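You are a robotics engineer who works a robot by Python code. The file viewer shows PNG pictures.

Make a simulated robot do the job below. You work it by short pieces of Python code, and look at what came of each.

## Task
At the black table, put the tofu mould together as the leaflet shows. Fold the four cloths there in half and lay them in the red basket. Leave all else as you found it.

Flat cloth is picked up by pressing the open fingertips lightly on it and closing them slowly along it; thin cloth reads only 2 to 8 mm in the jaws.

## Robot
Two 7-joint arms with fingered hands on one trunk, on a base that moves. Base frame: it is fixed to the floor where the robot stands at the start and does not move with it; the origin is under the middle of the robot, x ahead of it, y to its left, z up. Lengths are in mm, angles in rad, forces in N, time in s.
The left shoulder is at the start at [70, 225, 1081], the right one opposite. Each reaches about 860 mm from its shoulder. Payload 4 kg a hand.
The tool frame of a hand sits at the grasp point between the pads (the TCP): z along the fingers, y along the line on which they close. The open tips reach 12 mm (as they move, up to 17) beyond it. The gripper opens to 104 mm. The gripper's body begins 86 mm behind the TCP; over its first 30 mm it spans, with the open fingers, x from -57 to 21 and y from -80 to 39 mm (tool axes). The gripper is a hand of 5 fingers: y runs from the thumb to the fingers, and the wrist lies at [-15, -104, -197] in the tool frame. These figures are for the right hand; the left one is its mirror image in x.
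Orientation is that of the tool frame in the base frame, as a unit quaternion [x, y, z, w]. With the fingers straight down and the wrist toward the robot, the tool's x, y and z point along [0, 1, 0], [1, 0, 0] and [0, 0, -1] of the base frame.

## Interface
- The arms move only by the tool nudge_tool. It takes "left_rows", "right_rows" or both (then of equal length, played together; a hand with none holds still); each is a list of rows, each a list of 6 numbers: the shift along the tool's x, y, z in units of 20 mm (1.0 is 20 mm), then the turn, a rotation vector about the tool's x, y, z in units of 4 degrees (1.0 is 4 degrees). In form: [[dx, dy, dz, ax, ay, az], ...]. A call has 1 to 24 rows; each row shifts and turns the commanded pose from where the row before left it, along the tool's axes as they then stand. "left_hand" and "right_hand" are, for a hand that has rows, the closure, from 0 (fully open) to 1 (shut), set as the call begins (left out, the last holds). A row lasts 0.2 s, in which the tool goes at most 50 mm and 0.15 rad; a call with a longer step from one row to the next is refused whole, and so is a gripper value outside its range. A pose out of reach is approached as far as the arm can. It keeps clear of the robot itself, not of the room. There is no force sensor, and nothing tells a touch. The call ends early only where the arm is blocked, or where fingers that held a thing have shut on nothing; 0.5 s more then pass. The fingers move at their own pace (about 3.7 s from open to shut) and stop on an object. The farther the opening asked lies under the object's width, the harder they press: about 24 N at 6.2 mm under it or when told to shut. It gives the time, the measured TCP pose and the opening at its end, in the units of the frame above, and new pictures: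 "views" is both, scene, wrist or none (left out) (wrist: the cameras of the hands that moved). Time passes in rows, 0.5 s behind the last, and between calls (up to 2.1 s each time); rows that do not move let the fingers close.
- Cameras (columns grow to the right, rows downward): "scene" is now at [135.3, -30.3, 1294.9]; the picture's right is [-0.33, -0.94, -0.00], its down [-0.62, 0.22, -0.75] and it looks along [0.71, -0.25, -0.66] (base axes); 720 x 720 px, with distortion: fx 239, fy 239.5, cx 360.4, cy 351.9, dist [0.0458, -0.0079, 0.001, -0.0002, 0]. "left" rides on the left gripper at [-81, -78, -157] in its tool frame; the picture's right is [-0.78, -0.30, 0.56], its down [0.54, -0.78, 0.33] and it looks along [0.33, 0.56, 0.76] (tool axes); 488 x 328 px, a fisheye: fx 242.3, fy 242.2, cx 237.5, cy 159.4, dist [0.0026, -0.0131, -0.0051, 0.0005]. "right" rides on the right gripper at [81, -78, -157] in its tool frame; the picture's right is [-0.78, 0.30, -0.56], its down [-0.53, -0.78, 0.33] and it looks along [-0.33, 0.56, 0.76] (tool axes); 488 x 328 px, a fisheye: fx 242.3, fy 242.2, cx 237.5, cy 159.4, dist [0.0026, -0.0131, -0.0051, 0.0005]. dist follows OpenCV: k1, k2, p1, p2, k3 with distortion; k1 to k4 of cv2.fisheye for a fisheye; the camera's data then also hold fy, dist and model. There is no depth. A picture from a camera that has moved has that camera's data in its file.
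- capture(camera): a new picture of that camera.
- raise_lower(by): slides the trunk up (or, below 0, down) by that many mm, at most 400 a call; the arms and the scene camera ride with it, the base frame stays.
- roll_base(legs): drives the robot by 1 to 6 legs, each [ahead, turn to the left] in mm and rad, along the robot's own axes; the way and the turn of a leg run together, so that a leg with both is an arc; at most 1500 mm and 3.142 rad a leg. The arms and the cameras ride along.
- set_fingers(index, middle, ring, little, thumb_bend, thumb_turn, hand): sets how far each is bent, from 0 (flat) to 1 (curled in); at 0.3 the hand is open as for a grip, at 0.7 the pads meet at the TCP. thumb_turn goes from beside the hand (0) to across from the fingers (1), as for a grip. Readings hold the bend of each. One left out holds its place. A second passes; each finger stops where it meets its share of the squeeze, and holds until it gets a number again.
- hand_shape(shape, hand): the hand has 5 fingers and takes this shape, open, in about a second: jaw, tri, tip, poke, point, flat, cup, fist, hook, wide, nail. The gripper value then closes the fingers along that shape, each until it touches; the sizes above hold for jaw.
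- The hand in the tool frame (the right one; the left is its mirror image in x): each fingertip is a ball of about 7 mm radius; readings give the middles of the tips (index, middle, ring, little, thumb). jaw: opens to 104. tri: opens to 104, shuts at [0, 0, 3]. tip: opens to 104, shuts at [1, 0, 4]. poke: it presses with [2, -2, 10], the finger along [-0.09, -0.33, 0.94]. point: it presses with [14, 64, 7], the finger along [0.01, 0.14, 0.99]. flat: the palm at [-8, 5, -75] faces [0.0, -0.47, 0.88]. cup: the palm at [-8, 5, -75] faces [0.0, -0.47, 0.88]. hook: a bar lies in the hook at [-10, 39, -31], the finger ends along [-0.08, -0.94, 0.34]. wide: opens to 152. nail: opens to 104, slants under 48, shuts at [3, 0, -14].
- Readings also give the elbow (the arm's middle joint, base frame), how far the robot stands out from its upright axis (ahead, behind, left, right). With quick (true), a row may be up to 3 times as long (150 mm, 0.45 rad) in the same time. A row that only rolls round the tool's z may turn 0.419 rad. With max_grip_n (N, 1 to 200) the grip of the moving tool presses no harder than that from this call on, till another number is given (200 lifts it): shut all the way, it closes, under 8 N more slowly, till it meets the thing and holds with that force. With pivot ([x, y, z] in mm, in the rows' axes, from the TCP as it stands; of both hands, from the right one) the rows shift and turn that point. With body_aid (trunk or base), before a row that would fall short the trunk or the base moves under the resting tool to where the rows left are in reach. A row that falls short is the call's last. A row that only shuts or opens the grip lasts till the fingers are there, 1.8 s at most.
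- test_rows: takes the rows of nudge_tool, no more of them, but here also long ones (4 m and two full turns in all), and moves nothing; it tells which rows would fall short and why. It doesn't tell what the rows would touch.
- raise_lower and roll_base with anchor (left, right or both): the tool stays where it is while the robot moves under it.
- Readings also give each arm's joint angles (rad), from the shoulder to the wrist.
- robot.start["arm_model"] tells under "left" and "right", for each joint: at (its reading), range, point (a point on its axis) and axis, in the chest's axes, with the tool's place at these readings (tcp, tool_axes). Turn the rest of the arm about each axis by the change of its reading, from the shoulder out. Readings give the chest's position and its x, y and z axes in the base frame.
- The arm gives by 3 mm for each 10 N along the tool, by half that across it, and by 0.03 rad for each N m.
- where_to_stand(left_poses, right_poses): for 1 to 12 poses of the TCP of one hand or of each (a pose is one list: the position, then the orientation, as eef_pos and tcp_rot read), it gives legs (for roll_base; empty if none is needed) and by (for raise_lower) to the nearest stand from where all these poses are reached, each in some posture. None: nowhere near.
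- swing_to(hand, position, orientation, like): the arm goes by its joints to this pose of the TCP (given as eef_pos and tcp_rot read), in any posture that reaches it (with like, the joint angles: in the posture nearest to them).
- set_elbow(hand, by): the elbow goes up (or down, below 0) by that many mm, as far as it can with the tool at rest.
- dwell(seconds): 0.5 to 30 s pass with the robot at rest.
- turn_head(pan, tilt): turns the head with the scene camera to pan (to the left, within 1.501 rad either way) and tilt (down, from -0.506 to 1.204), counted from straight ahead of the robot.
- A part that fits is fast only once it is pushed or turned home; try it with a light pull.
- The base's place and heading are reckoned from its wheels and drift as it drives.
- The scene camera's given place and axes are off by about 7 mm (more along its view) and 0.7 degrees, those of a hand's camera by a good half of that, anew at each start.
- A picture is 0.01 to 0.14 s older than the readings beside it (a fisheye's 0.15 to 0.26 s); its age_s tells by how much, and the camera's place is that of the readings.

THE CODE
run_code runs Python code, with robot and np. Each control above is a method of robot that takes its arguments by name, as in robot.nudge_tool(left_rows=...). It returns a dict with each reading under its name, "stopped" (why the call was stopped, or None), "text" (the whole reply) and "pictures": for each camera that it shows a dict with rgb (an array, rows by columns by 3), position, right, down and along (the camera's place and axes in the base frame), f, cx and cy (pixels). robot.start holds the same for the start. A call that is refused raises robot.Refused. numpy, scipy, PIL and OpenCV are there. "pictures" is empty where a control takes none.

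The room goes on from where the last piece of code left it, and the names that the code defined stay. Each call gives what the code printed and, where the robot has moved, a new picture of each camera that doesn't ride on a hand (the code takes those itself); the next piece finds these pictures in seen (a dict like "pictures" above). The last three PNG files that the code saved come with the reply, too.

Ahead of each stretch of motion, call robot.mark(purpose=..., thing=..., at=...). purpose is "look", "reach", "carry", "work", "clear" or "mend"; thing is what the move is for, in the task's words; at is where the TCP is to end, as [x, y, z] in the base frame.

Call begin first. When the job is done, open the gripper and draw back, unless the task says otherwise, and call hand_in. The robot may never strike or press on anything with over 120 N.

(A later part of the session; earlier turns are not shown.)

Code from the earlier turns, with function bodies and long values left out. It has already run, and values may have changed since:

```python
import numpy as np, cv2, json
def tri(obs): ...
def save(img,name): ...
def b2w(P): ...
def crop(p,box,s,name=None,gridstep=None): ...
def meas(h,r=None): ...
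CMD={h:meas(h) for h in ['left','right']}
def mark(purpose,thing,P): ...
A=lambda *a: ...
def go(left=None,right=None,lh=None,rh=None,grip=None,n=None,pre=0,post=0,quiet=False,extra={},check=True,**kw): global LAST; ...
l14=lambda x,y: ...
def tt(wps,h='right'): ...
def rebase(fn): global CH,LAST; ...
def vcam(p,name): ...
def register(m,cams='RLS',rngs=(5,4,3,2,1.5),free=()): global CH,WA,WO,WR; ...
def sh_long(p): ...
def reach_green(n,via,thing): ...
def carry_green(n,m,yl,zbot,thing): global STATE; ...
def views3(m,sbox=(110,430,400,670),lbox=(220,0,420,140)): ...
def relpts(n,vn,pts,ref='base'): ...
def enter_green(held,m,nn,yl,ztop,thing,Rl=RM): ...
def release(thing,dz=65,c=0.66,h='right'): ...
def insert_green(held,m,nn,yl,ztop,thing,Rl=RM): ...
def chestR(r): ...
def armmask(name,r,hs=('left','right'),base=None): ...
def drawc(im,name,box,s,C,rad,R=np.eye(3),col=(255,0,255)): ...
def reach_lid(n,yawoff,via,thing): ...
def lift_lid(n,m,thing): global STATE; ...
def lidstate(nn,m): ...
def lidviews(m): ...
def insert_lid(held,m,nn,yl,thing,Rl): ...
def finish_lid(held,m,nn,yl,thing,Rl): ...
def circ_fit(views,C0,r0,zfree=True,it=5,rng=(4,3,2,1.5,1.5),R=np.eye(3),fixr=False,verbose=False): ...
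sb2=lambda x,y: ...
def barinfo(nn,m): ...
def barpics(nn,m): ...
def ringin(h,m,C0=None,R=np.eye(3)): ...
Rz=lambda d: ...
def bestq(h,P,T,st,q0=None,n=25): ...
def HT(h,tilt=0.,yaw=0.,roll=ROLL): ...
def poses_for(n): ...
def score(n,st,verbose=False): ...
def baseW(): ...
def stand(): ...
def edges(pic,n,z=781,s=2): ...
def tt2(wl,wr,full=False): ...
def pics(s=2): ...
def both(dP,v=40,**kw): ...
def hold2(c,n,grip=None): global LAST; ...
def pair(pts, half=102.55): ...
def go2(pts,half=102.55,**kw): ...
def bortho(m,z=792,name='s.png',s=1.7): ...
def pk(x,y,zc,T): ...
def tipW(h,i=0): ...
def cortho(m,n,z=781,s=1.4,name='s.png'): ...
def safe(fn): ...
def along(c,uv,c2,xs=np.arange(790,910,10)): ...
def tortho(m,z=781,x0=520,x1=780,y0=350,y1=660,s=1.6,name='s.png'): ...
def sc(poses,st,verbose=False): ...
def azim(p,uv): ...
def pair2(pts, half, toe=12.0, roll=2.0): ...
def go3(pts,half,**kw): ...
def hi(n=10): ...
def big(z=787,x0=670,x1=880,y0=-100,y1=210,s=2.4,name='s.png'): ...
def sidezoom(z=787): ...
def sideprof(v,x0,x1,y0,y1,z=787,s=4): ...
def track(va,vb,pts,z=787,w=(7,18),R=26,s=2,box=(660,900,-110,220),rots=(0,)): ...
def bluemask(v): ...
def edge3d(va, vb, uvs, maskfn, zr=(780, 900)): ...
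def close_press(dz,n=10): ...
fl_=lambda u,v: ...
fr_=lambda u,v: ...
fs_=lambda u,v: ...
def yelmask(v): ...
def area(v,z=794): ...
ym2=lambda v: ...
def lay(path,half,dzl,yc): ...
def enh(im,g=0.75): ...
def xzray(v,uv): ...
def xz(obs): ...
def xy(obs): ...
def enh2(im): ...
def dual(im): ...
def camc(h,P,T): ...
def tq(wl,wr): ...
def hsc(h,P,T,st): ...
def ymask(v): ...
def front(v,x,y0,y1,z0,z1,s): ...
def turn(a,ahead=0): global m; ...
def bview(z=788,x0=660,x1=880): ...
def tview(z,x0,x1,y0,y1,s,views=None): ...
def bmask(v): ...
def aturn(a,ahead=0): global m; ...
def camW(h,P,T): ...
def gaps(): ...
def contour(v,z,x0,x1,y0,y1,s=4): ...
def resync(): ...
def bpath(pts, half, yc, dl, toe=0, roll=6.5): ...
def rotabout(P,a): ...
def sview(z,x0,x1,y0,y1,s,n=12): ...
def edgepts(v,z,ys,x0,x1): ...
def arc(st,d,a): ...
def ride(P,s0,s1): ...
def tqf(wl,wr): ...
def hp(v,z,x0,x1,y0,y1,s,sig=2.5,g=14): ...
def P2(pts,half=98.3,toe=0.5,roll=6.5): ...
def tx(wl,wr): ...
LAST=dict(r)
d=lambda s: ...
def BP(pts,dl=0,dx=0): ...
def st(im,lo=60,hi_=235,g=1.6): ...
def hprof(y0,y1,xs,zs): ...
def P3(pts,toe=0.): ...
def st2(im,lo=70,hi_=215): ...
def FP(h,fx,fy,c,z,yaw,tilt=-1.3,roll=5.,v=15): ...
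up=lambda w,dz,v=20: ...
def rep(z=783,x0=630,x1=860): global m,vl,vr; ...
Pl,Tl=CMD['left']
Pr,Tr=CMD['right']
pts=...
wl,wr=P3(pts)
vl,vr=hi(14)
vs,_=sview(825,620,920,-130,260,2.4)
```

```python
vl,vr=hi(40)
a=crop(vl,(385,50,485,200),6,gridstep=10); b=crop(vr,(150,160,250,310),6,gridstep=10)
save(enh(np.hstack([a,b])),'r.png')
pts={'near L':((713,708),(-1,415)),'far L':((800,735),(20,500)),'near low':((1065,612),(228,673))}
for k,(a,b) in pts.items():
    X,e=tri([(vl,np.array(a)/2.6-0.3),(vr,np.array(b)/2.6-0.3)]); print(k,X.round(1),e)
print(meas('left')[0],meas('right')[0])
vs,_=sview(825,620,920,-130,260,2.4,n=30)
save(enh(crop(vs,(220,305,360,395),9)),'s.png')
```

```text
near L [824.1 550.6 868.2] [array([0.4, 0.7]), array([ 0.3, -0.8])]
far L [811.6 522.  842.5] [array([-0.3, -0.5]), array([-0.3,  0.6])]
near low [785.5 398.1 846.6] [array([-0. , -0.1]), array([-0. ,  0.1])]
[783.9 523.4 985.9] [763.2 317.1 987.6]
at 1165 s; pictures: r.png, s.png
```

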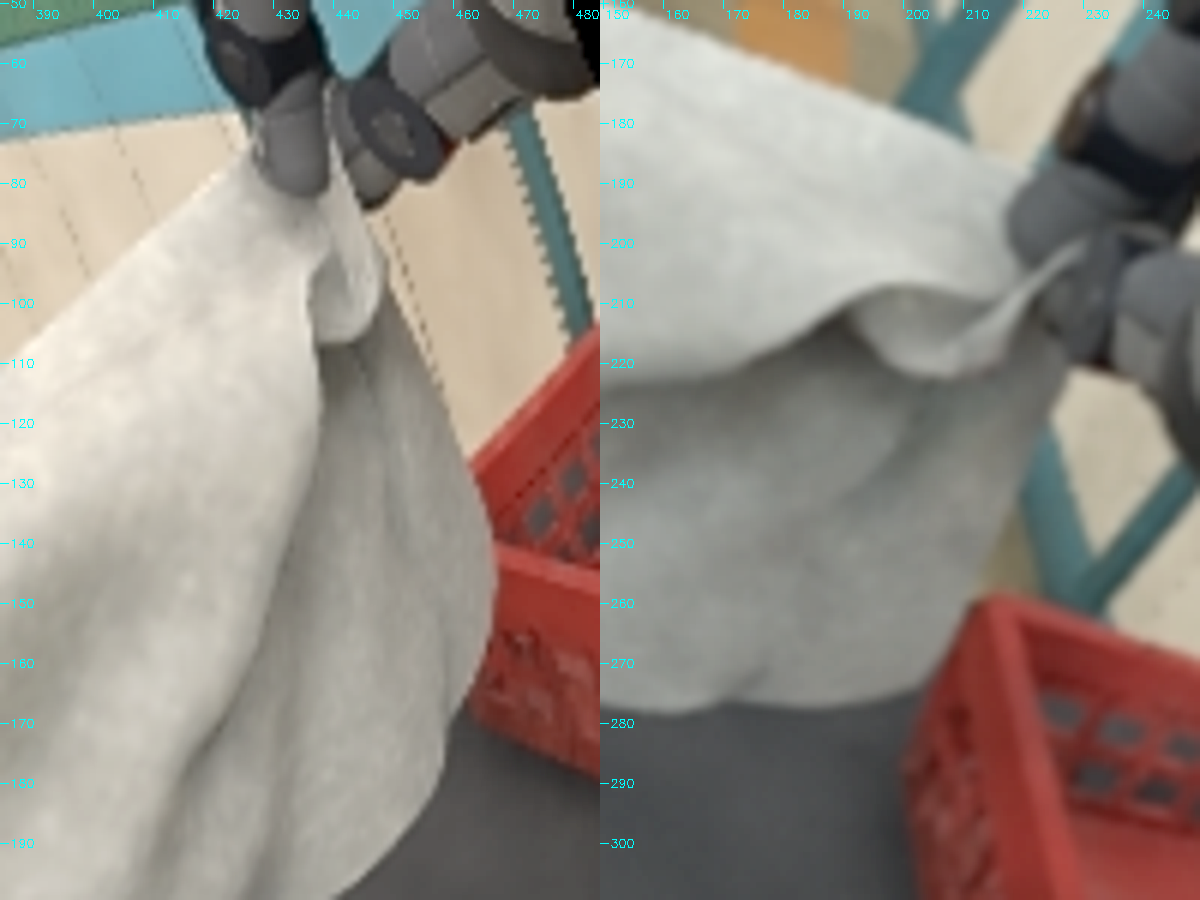

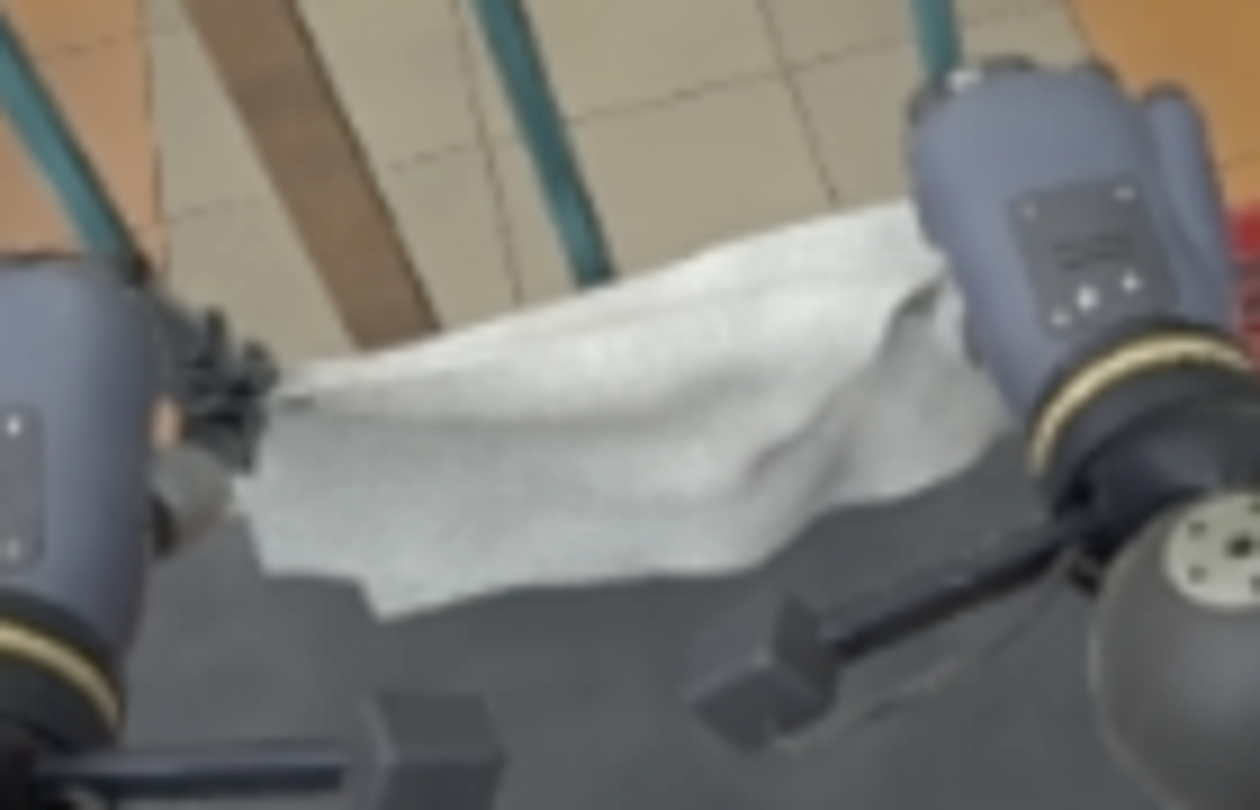

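```python
pts=[(815,426,972,-44,-6,106.5,5,20),(845,430,950,-40,-6,108.5,5,20)]
wl,wr=P3(pts); print(tx(wl,wr))
mark('mend','white cloth',A(718,437,803))
safe(lambda: go(left=wl,right=wr,quiet=True)); gaps()
print(meas('left')[0],meas('right')[0],np.linalg.norm(meas('left')[0]-meas('right')[0]))
m=pics(); vl,vr=hi(14)
save(enh(crop(vl,(0,0,488,328),2.6)),'l.png'); save(enh(crop(vr,(0,0,488,328),2.6)),'r.png')
vs,_=sview(825,620,920,-130,260,2.4)
save(np.hstack([front(v,860,280,580,760,1000,1.7) for v in (vl,vr,vs)]),'s.png')
```

```text
exact N=6 every row is in reach
left gap idx 10.9 mid 10.2 open 0.0 [[-8.3, 1.9, 3.4], [9.2, 1.2, 2.6], [-0.9, -9.0, 3.7]]
right gap idx 5.0 mid 10.4 open 0.0 [[4.1, 2.0, 1.9], [-7.9, 7.4, 4.0], [-4.9, -3.0, 0.9]]
[854.  535.5 950.3] [831.7 325.2 951.7] 211.51645326073339
at 1167 s; pictures: scene, l.png, r.png, s.png
```

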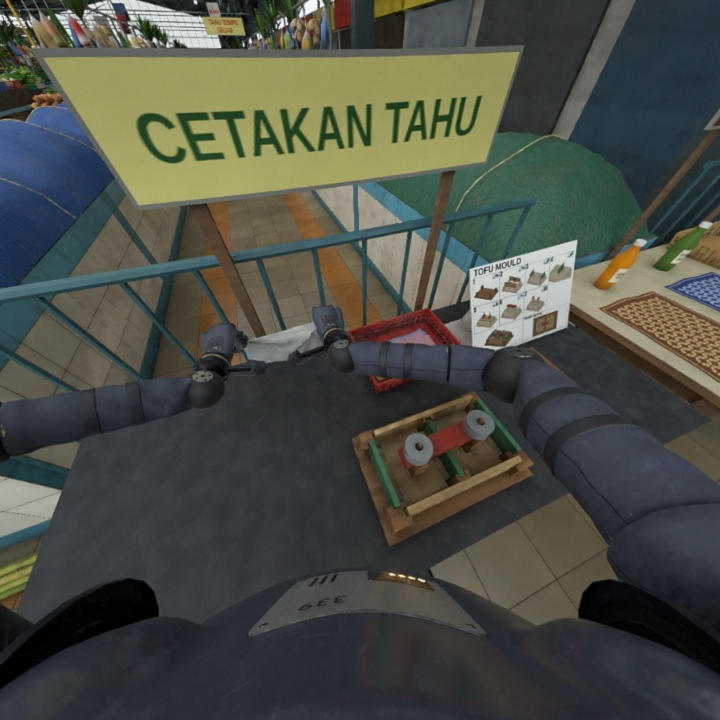

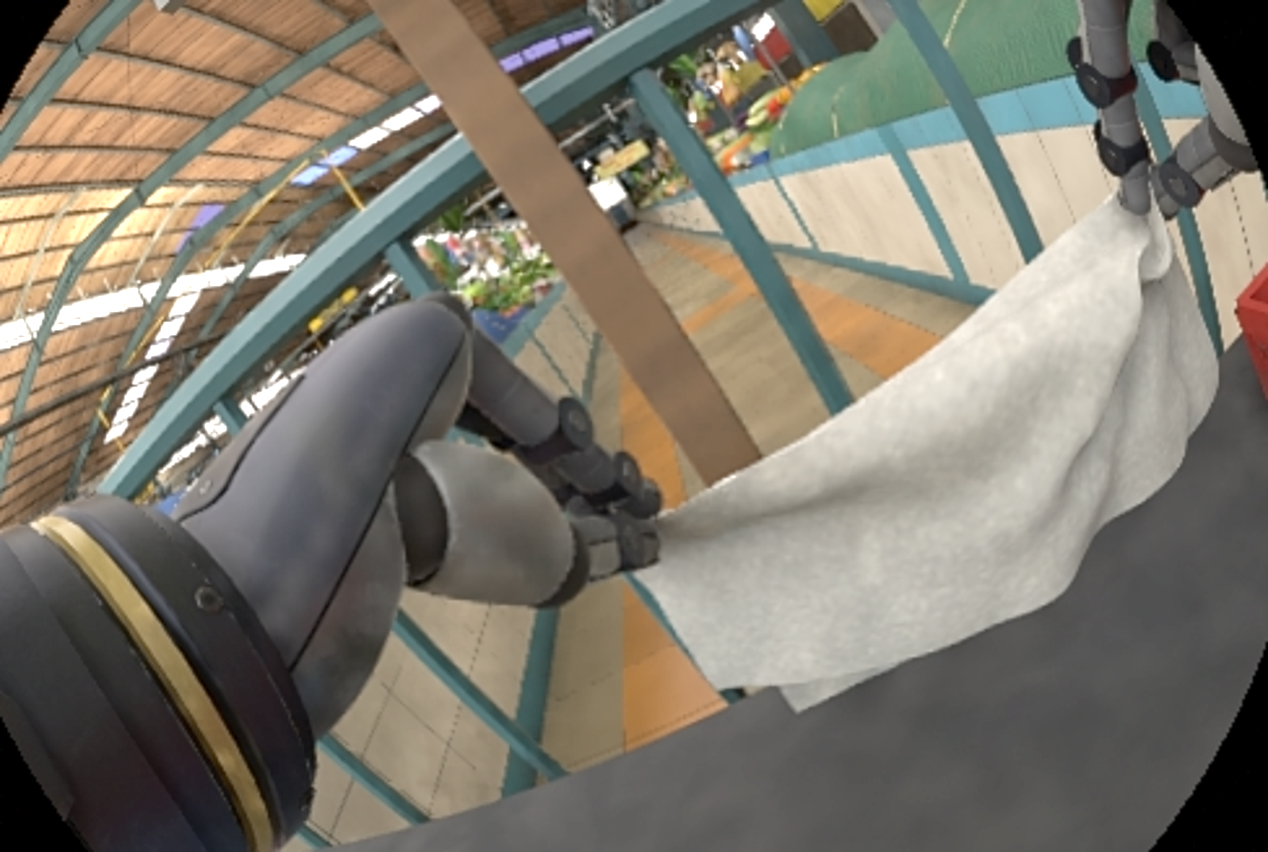

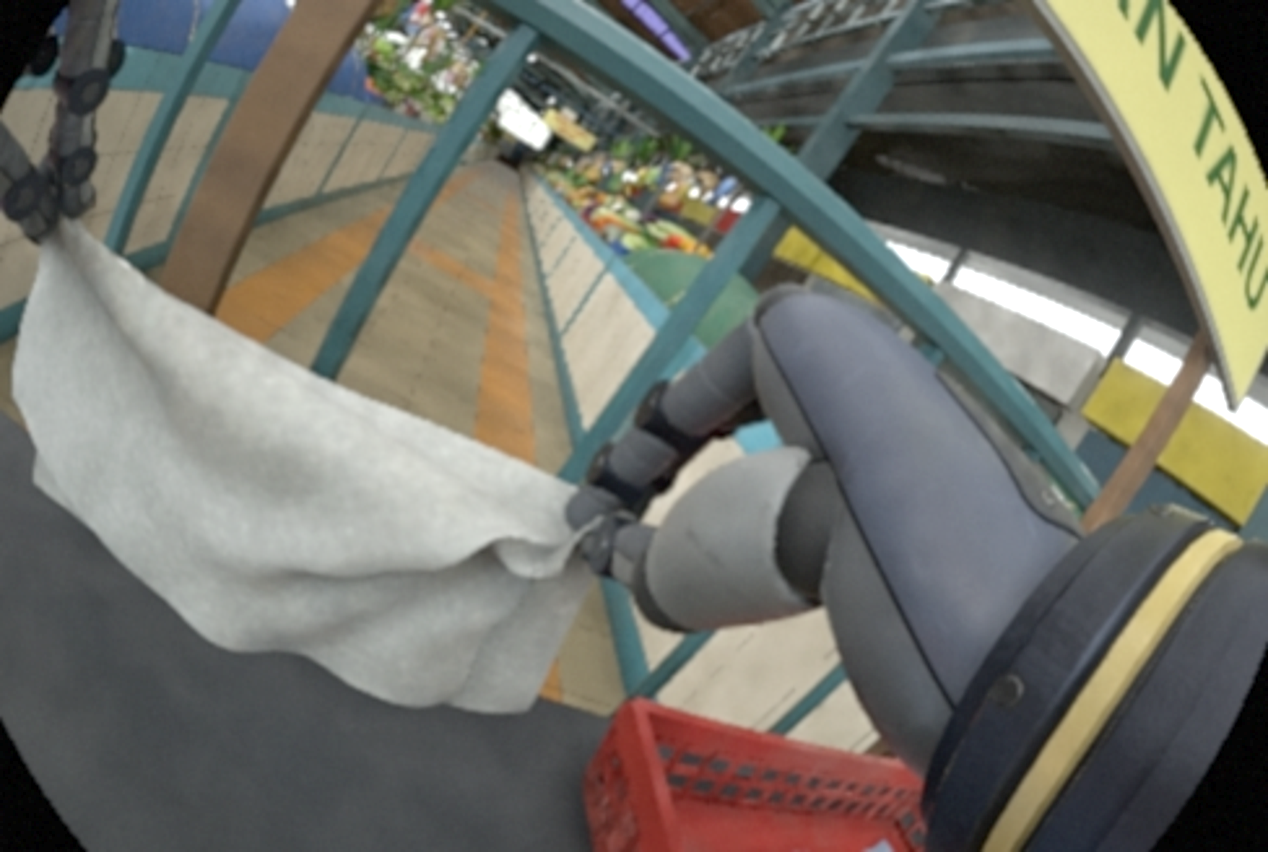

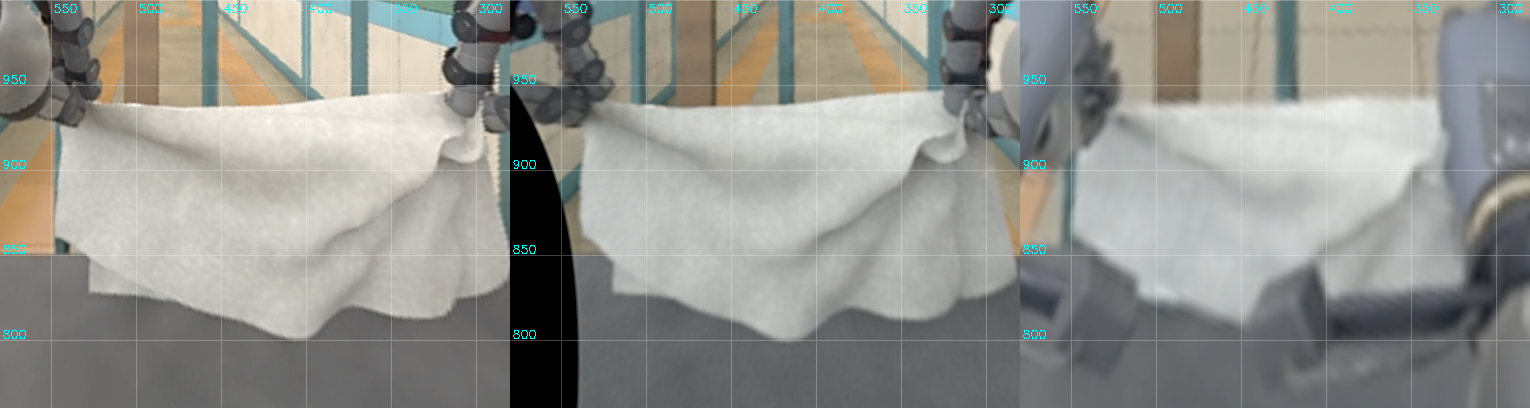

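```python
pts=[(838,432,922,-34,-6,104.5,5,22),(812,434,892,-28,-6,104.5,5,25),(778,436,860,-20,-6,104.5,5,25),(745,437,828,-11,-6,104.5,5,22),(716,437,803,-4,-6,104.5,5,15)]
wl,wr=P3(pts); print(tx(wl,wr))
safe(lambda: go(left=wl,right=wr,quiet=True)); gaps()
rep(783,660,890)
```

```text
exact N=11 every row is in reach
left gap idx 12.4 mid 10.2 open 0.0 [[-8.5, 3.4, 3.9], [9.2, 1.2, 2.6], [-0.9, -9.0, 3.7]]
right gap idx 4.9 mid 10.6 open 0.0 [[4.1, 3.0, 3.7], [-8.2, 8.7, 4.4], [-4.6, -1.9, 0.6]]
left [725.1 540.6 802.9] [[727.8, 531.4, 800.1], [727.5, 549.3, 799.6], [716.3, 540.3, 798.6]]
right [704.1 333.1 804.7] [[707.8, 337.2, 801.6], [712.3, 324.4, 800.2], [701.9, 328.8, 803.6]]
at 1170 s; pictures: scene, l.png, r.png, s.png
```

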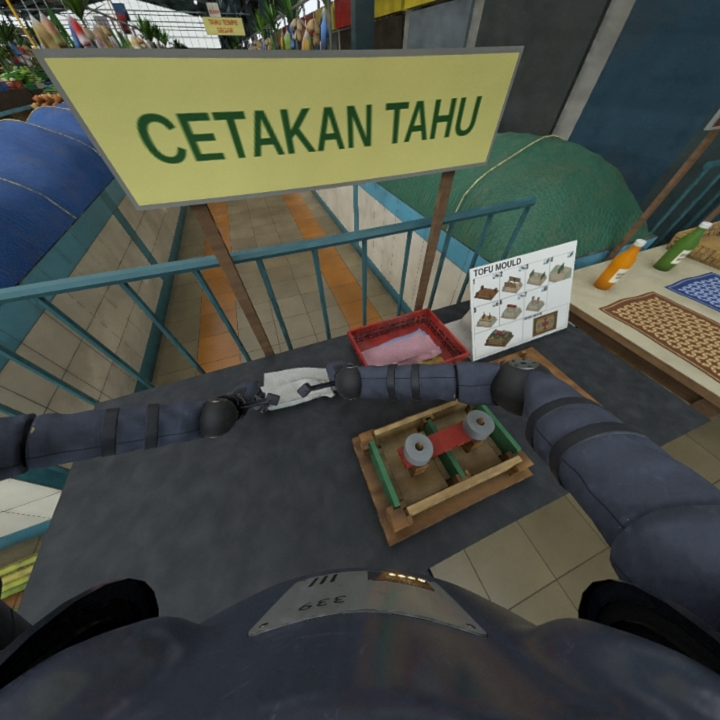

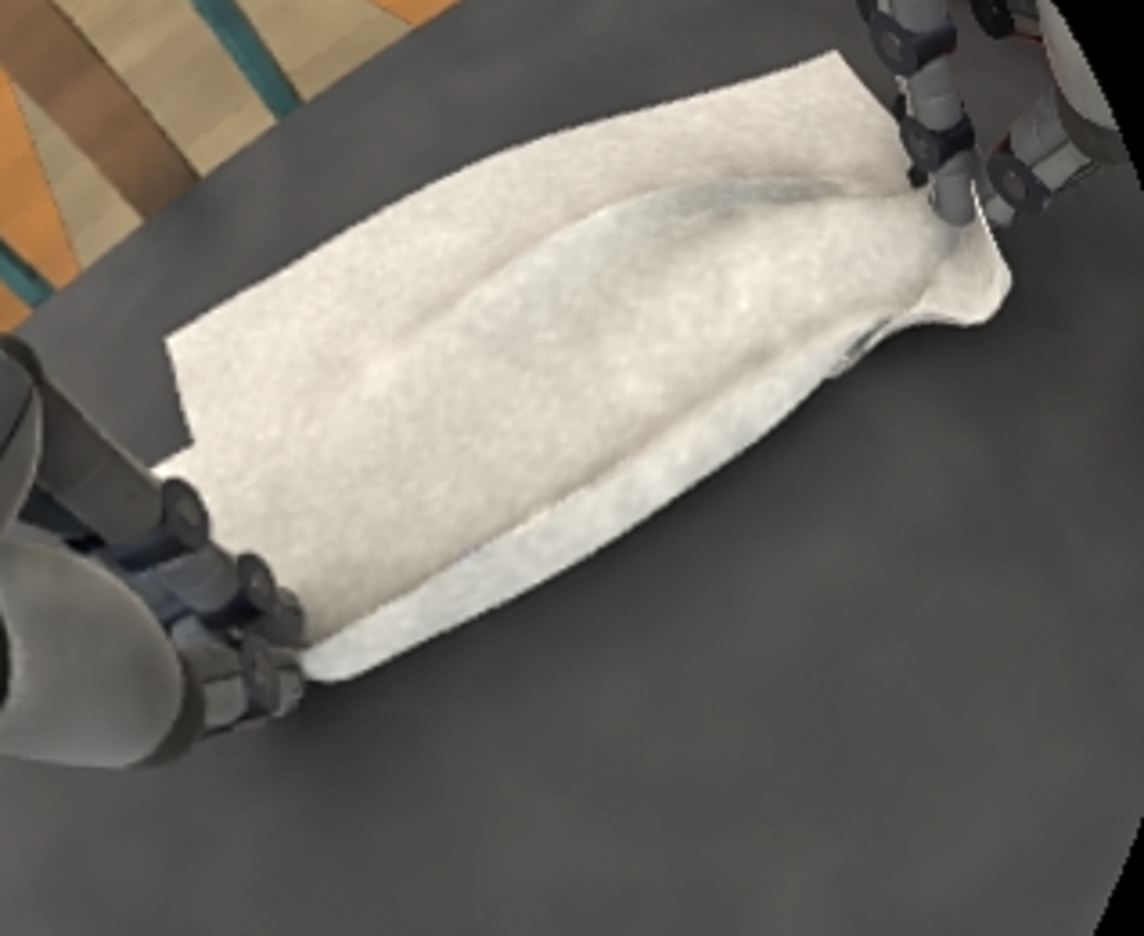

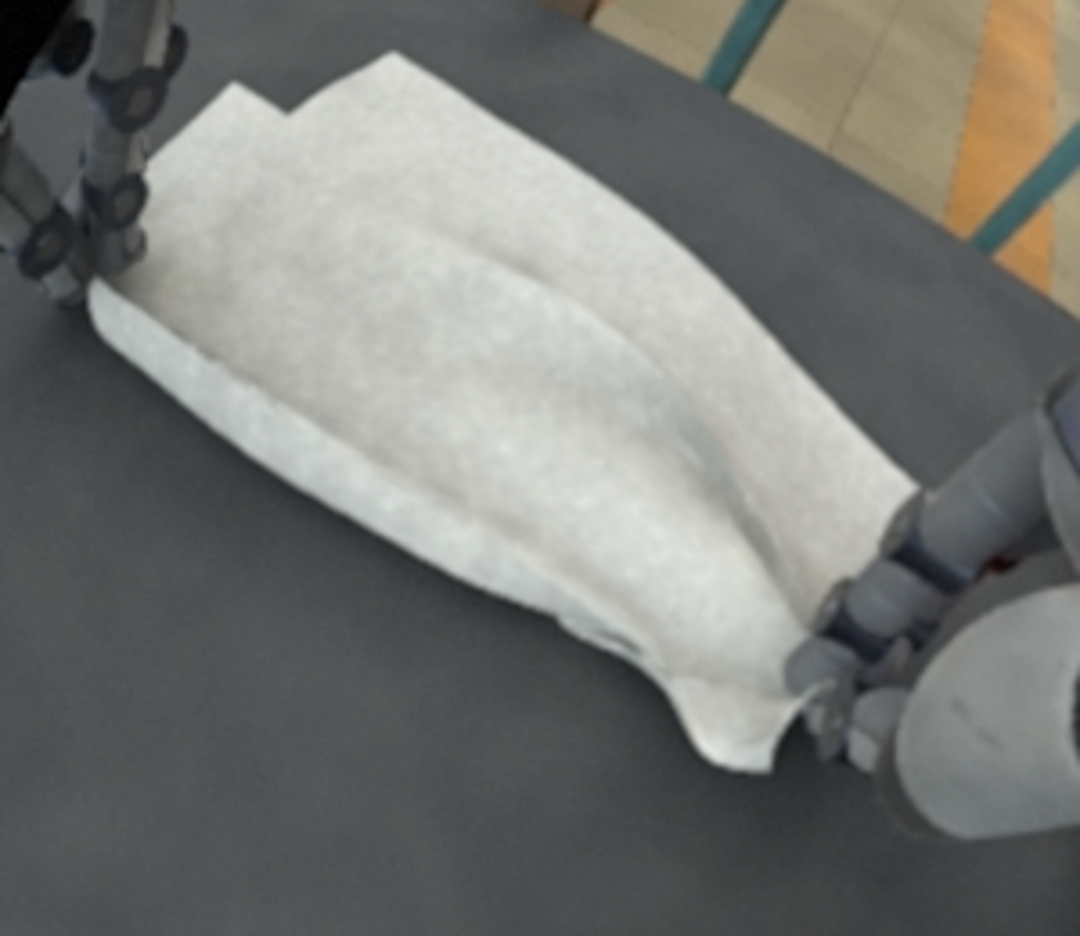

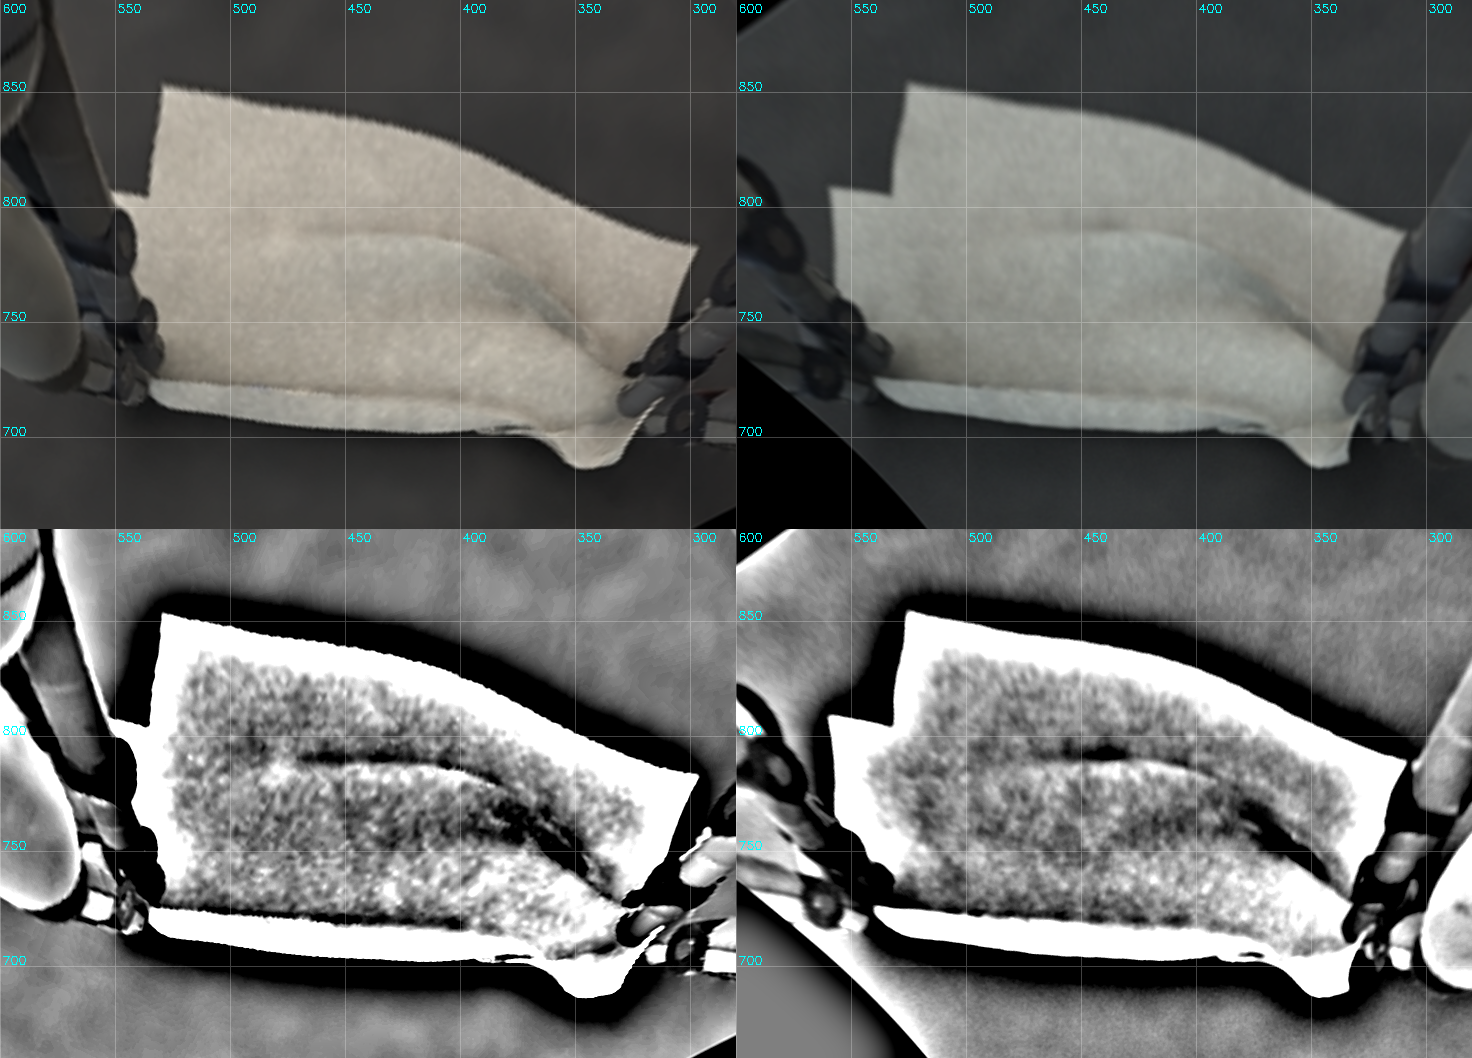

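```python
def TH(h,tx_,ty,tz,c,yaw,tilt=-8.,roll=5.,v=15):
    # TCP pose that puts the thumb-tip centre at (tx,ty,tz)
    T=HT(h,tilt,yaw,roll); g=(119-105*c)/2+0.5
    P=A(tx_,ty,tz)-T@A(0,-g,3.0)+A(1.3,0,-1.0)
    return (P,T,v)
Pr,Tr=CMD['right']
mark('mend','white cloth',TH('right',730,332,787.5,0.6,-4)[0])
safe(lambda: go(right=[(Pr+A(-8,0,1),Tr,5)],rh=0.68,n=4,quiet=True))
w=[(Pr+A(-4,0,20),Tr,15),TH('right',722,331,822,0.6,-4,-7,5,20)]
safe(lambda: go(right=w,rh=0.6,quiet=True)); gaps()
rep(783,660,890)
```

```text
left gap idx 12.4 mid 10.2 open 0.0 [[-8.5, 3.4, 3.9], [9.2, 1.2, 2.6], [-0.9, -9.0, 3.7]]
right gap idx 56.1 mid 57.6 open 41.8 [[8.5, 27.2, 3.6], [-9.5, 28.7, 4.5], [0.7, -28.9, 2.8]]
left [725.3 540.3 803. ] [[728.0, 531.2, 800.1], [727.7, 549.0, 799.7], [716.5, 540.0, 798.8]]
right [749.6 328.9 828.5] [[777.5, 335.9, 829.0], [778.1, 318.0, 826.7], [721.4, 331.7, 822.3]]
at 1173 s; pictures: scene, l.png, r.png, s.png
```

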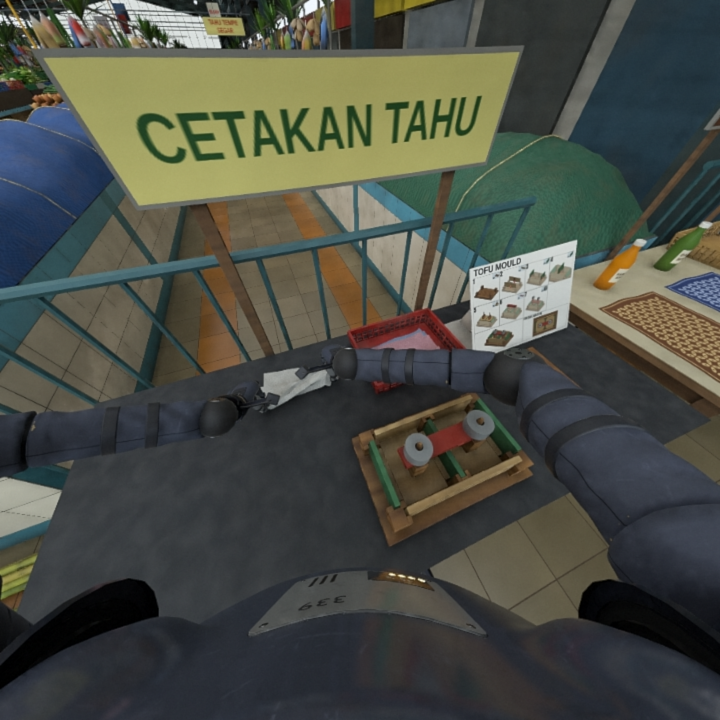

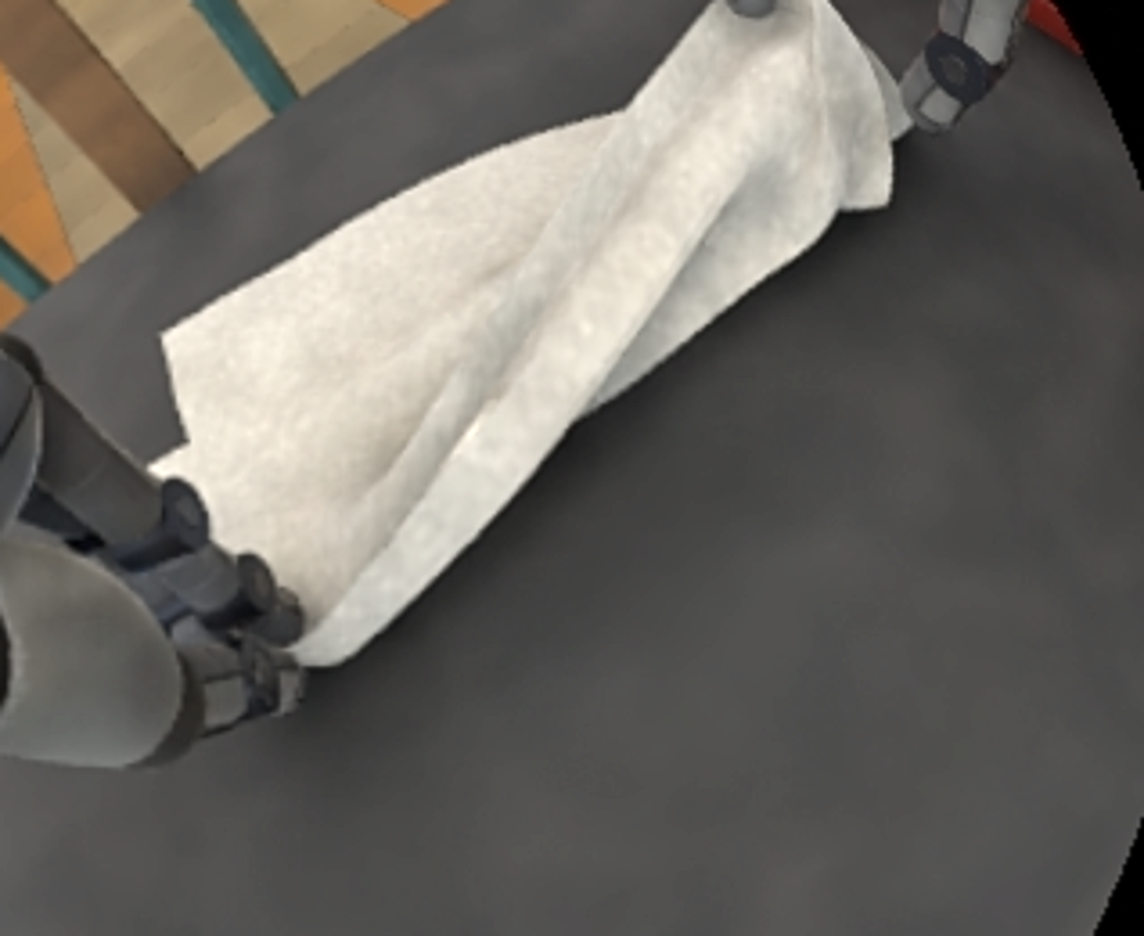

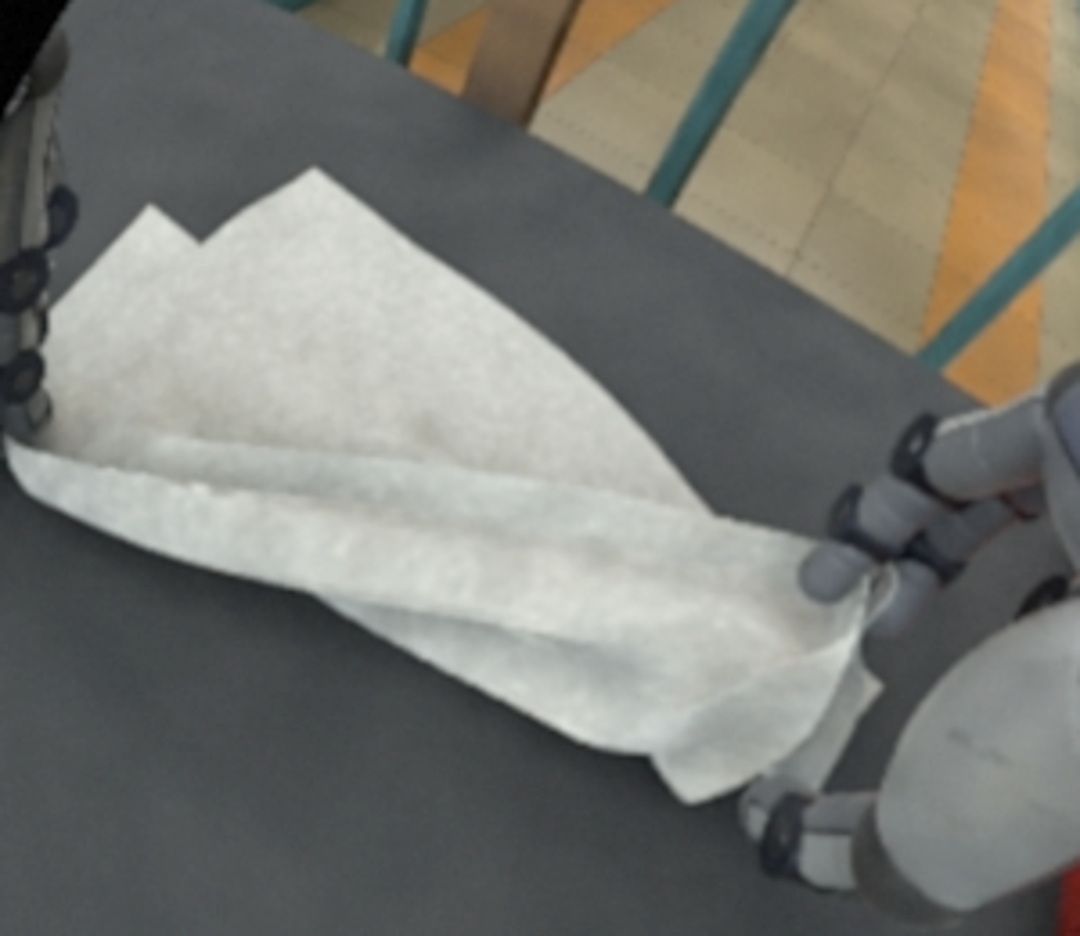

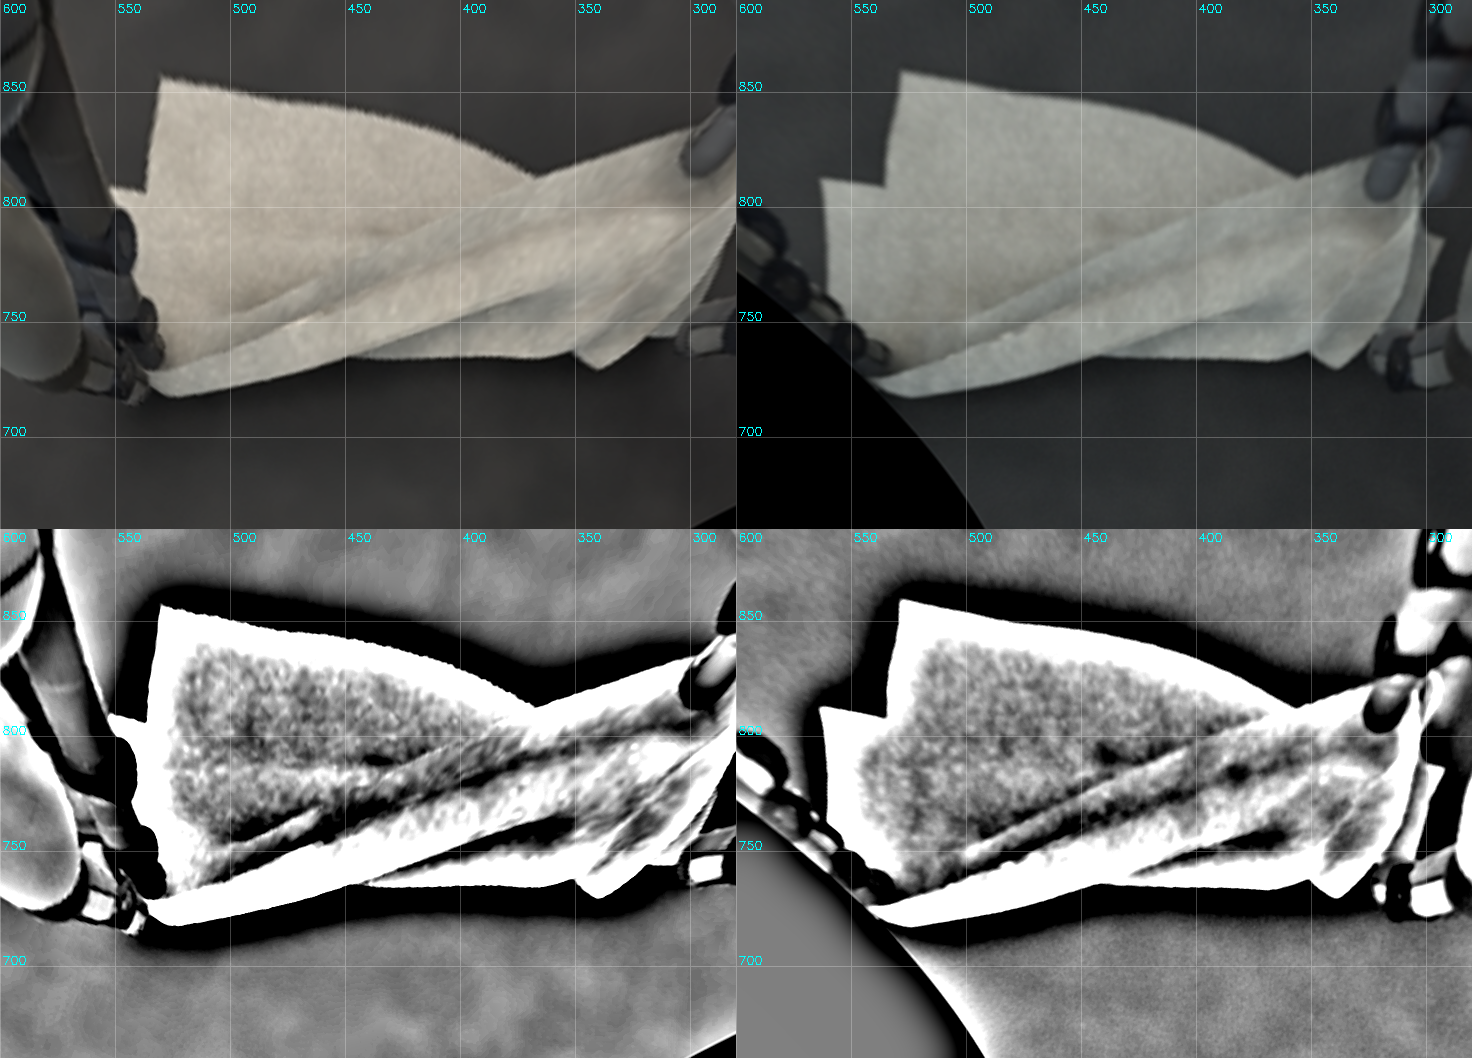

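```python
def WP(x,y,z,tilt,yaw,roll=5.,v=20,g=28):
    T=HT('right',tilt,yaw,roll); return (A(x,y,z)-T@A(0,g,4),T,v)
wl=[(A(745,541,850),HT('left',-12,-5,5),20),(A(775,541,910),HT('left',-26,-5,5),25),(A(795,541,965),HT('left',-38,-5,5),20)]
wr=[WP(778,327,865,-12,-4),WP(782,327,915,-26,-4,v=25),WP(788,327,965,-38,-4)]
print(tx(wl,wr))
mark('mend','white cloth',A(790,434,965))
safe(lambda: go(left=wl,right=wr,quiet=True)); gaps()
m=pics(); vl,vr=hi(14)
save(enh(crop(vl,(0,0,488,328),2.6)),'l.png'); save(enh(crop(vr,(0,0,488,328),2.6)),'r.png')
vs,_=sview(825,620,920,-130,260,2.4)
save(np.hstack([front(v,800,280,580,770,1010,1.7) for v in (vl,vr,vs)]),'s.png')
```

```text
exact N=10 every row is in reach
left gap idx 10.5 mid 10.2 open 0.0 [[-8.1, 1.5, 4.0], [9.2, 1.2, 2.6], [-0.9, -9.0, 3.7]]
right gap idx 56.6 mid 57.6 open 42.9 [[8.1, 27.7, 3.7], [-9.5, 28.7, 4.5], [0.7, -28.9, 2.8]]
at 1176 s; pictures: scene, l.png, r.png, s.png
```

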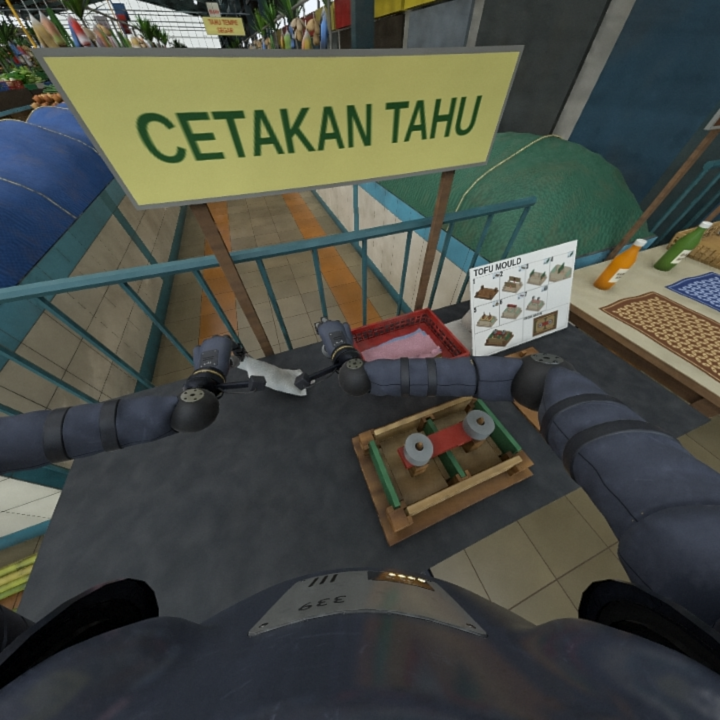

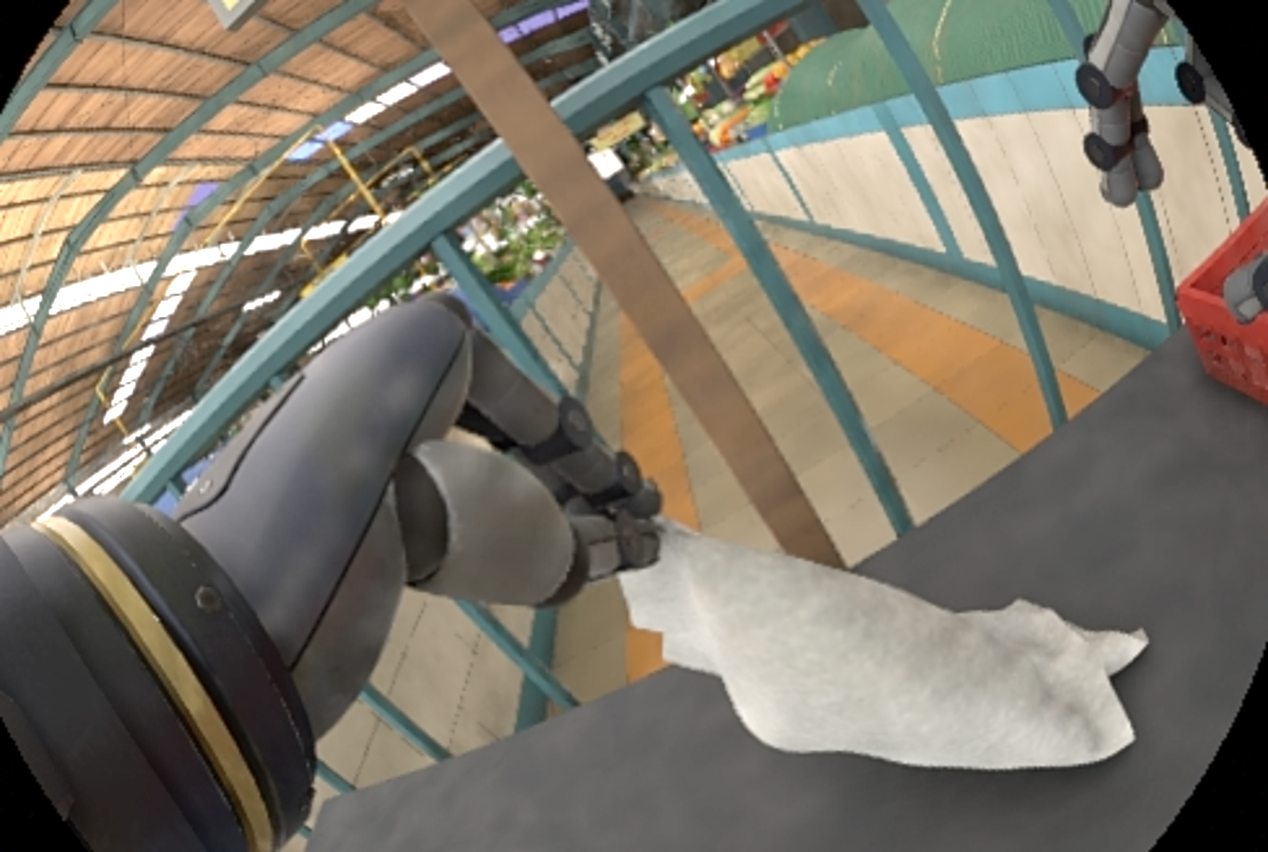

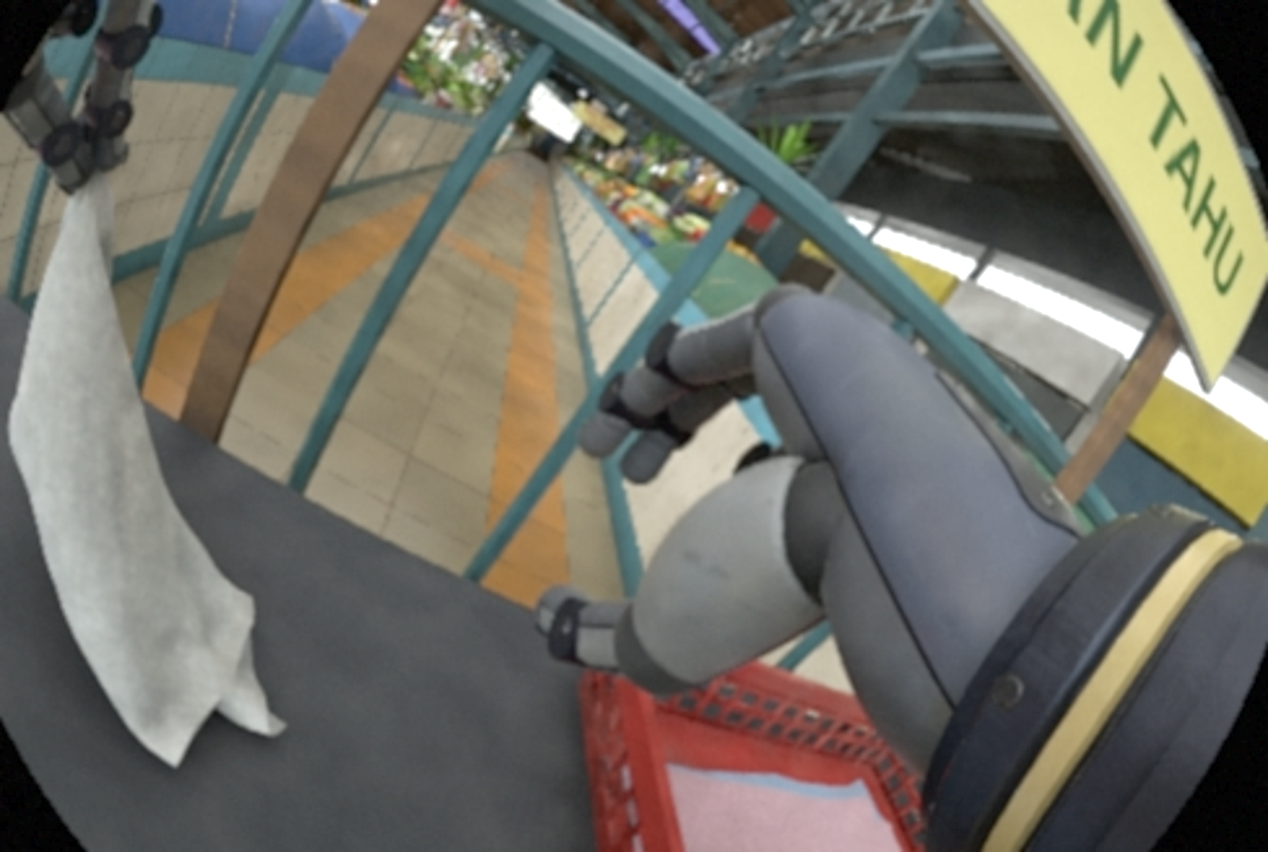

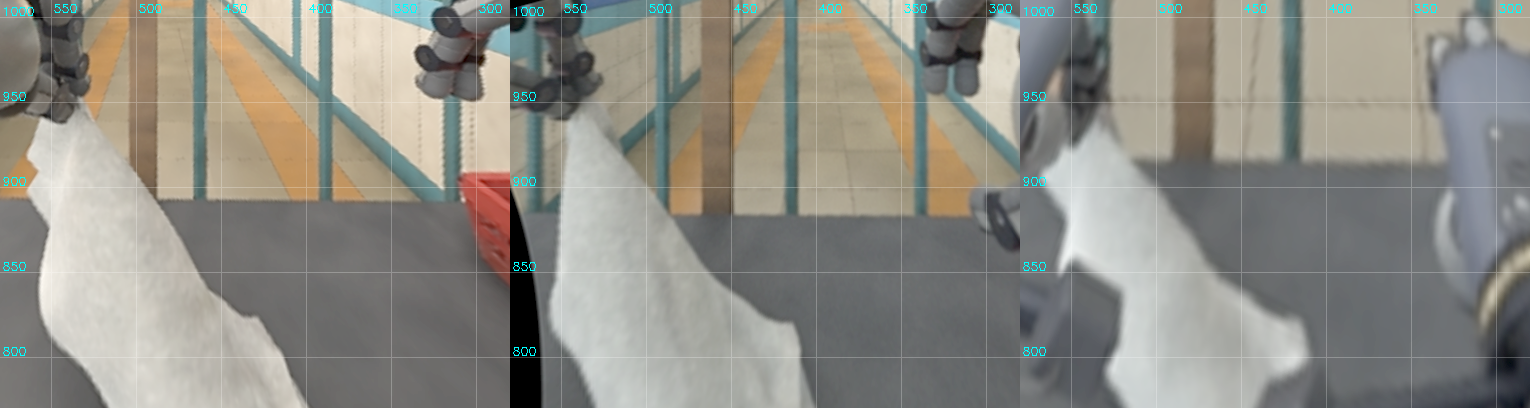

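```python
vl,vr=hi(30)
tview(783,660,900,320,620,2.4)
a=crop(vl,(225,190,460,310),6,gridstep=10); save(enh(a),'l.png')
b=crop(vr,(0,150,130,305),6,gridstep=10)
vs,_=sview(825,620,920,-130,260,2.4,n=30); c=crop(vs,(215,335,325,410),8)
H=max(b.shape[0],c.shape[0]); pad=lambda i:np.pad(i,((0,H-i.shape[0]),(0,0),(0,0)))
save(enh(np.hstack([pad(b),pad(c)])),'r.png')
pts={'near corner':((1134,738),(176,768)),'far corner':((1146,630),(286,726)),'peak':((1022,600),(251,598)),'cross':((1108,676),(216,711))}
for k,(a,b) in pts.items():
    X,e=tri([(vl,np.array(a)/2.6-0.3),(vr,np.array(b)/2.6-0.3)]); print(k,X.round(1),e)
```

```text
near corner [724.1 416.8 786.6] [array([0.2, 0.5]), array([ 0.3, -0.5])]
far corner [770.1 379.  781.3] [array([-0.2, -0.7]), array([-0.4,  0.7])]
peak [832.4 416.7 782.4] [array([-0.1, -0.3]), array([-0.2,  0.3])]
cross [758.4 409.8 787.9] [array([0.1, 0.3]), array([ 0.2, -0.3])]
at 1176 s; pictures: s.png, l.png, r.png
```

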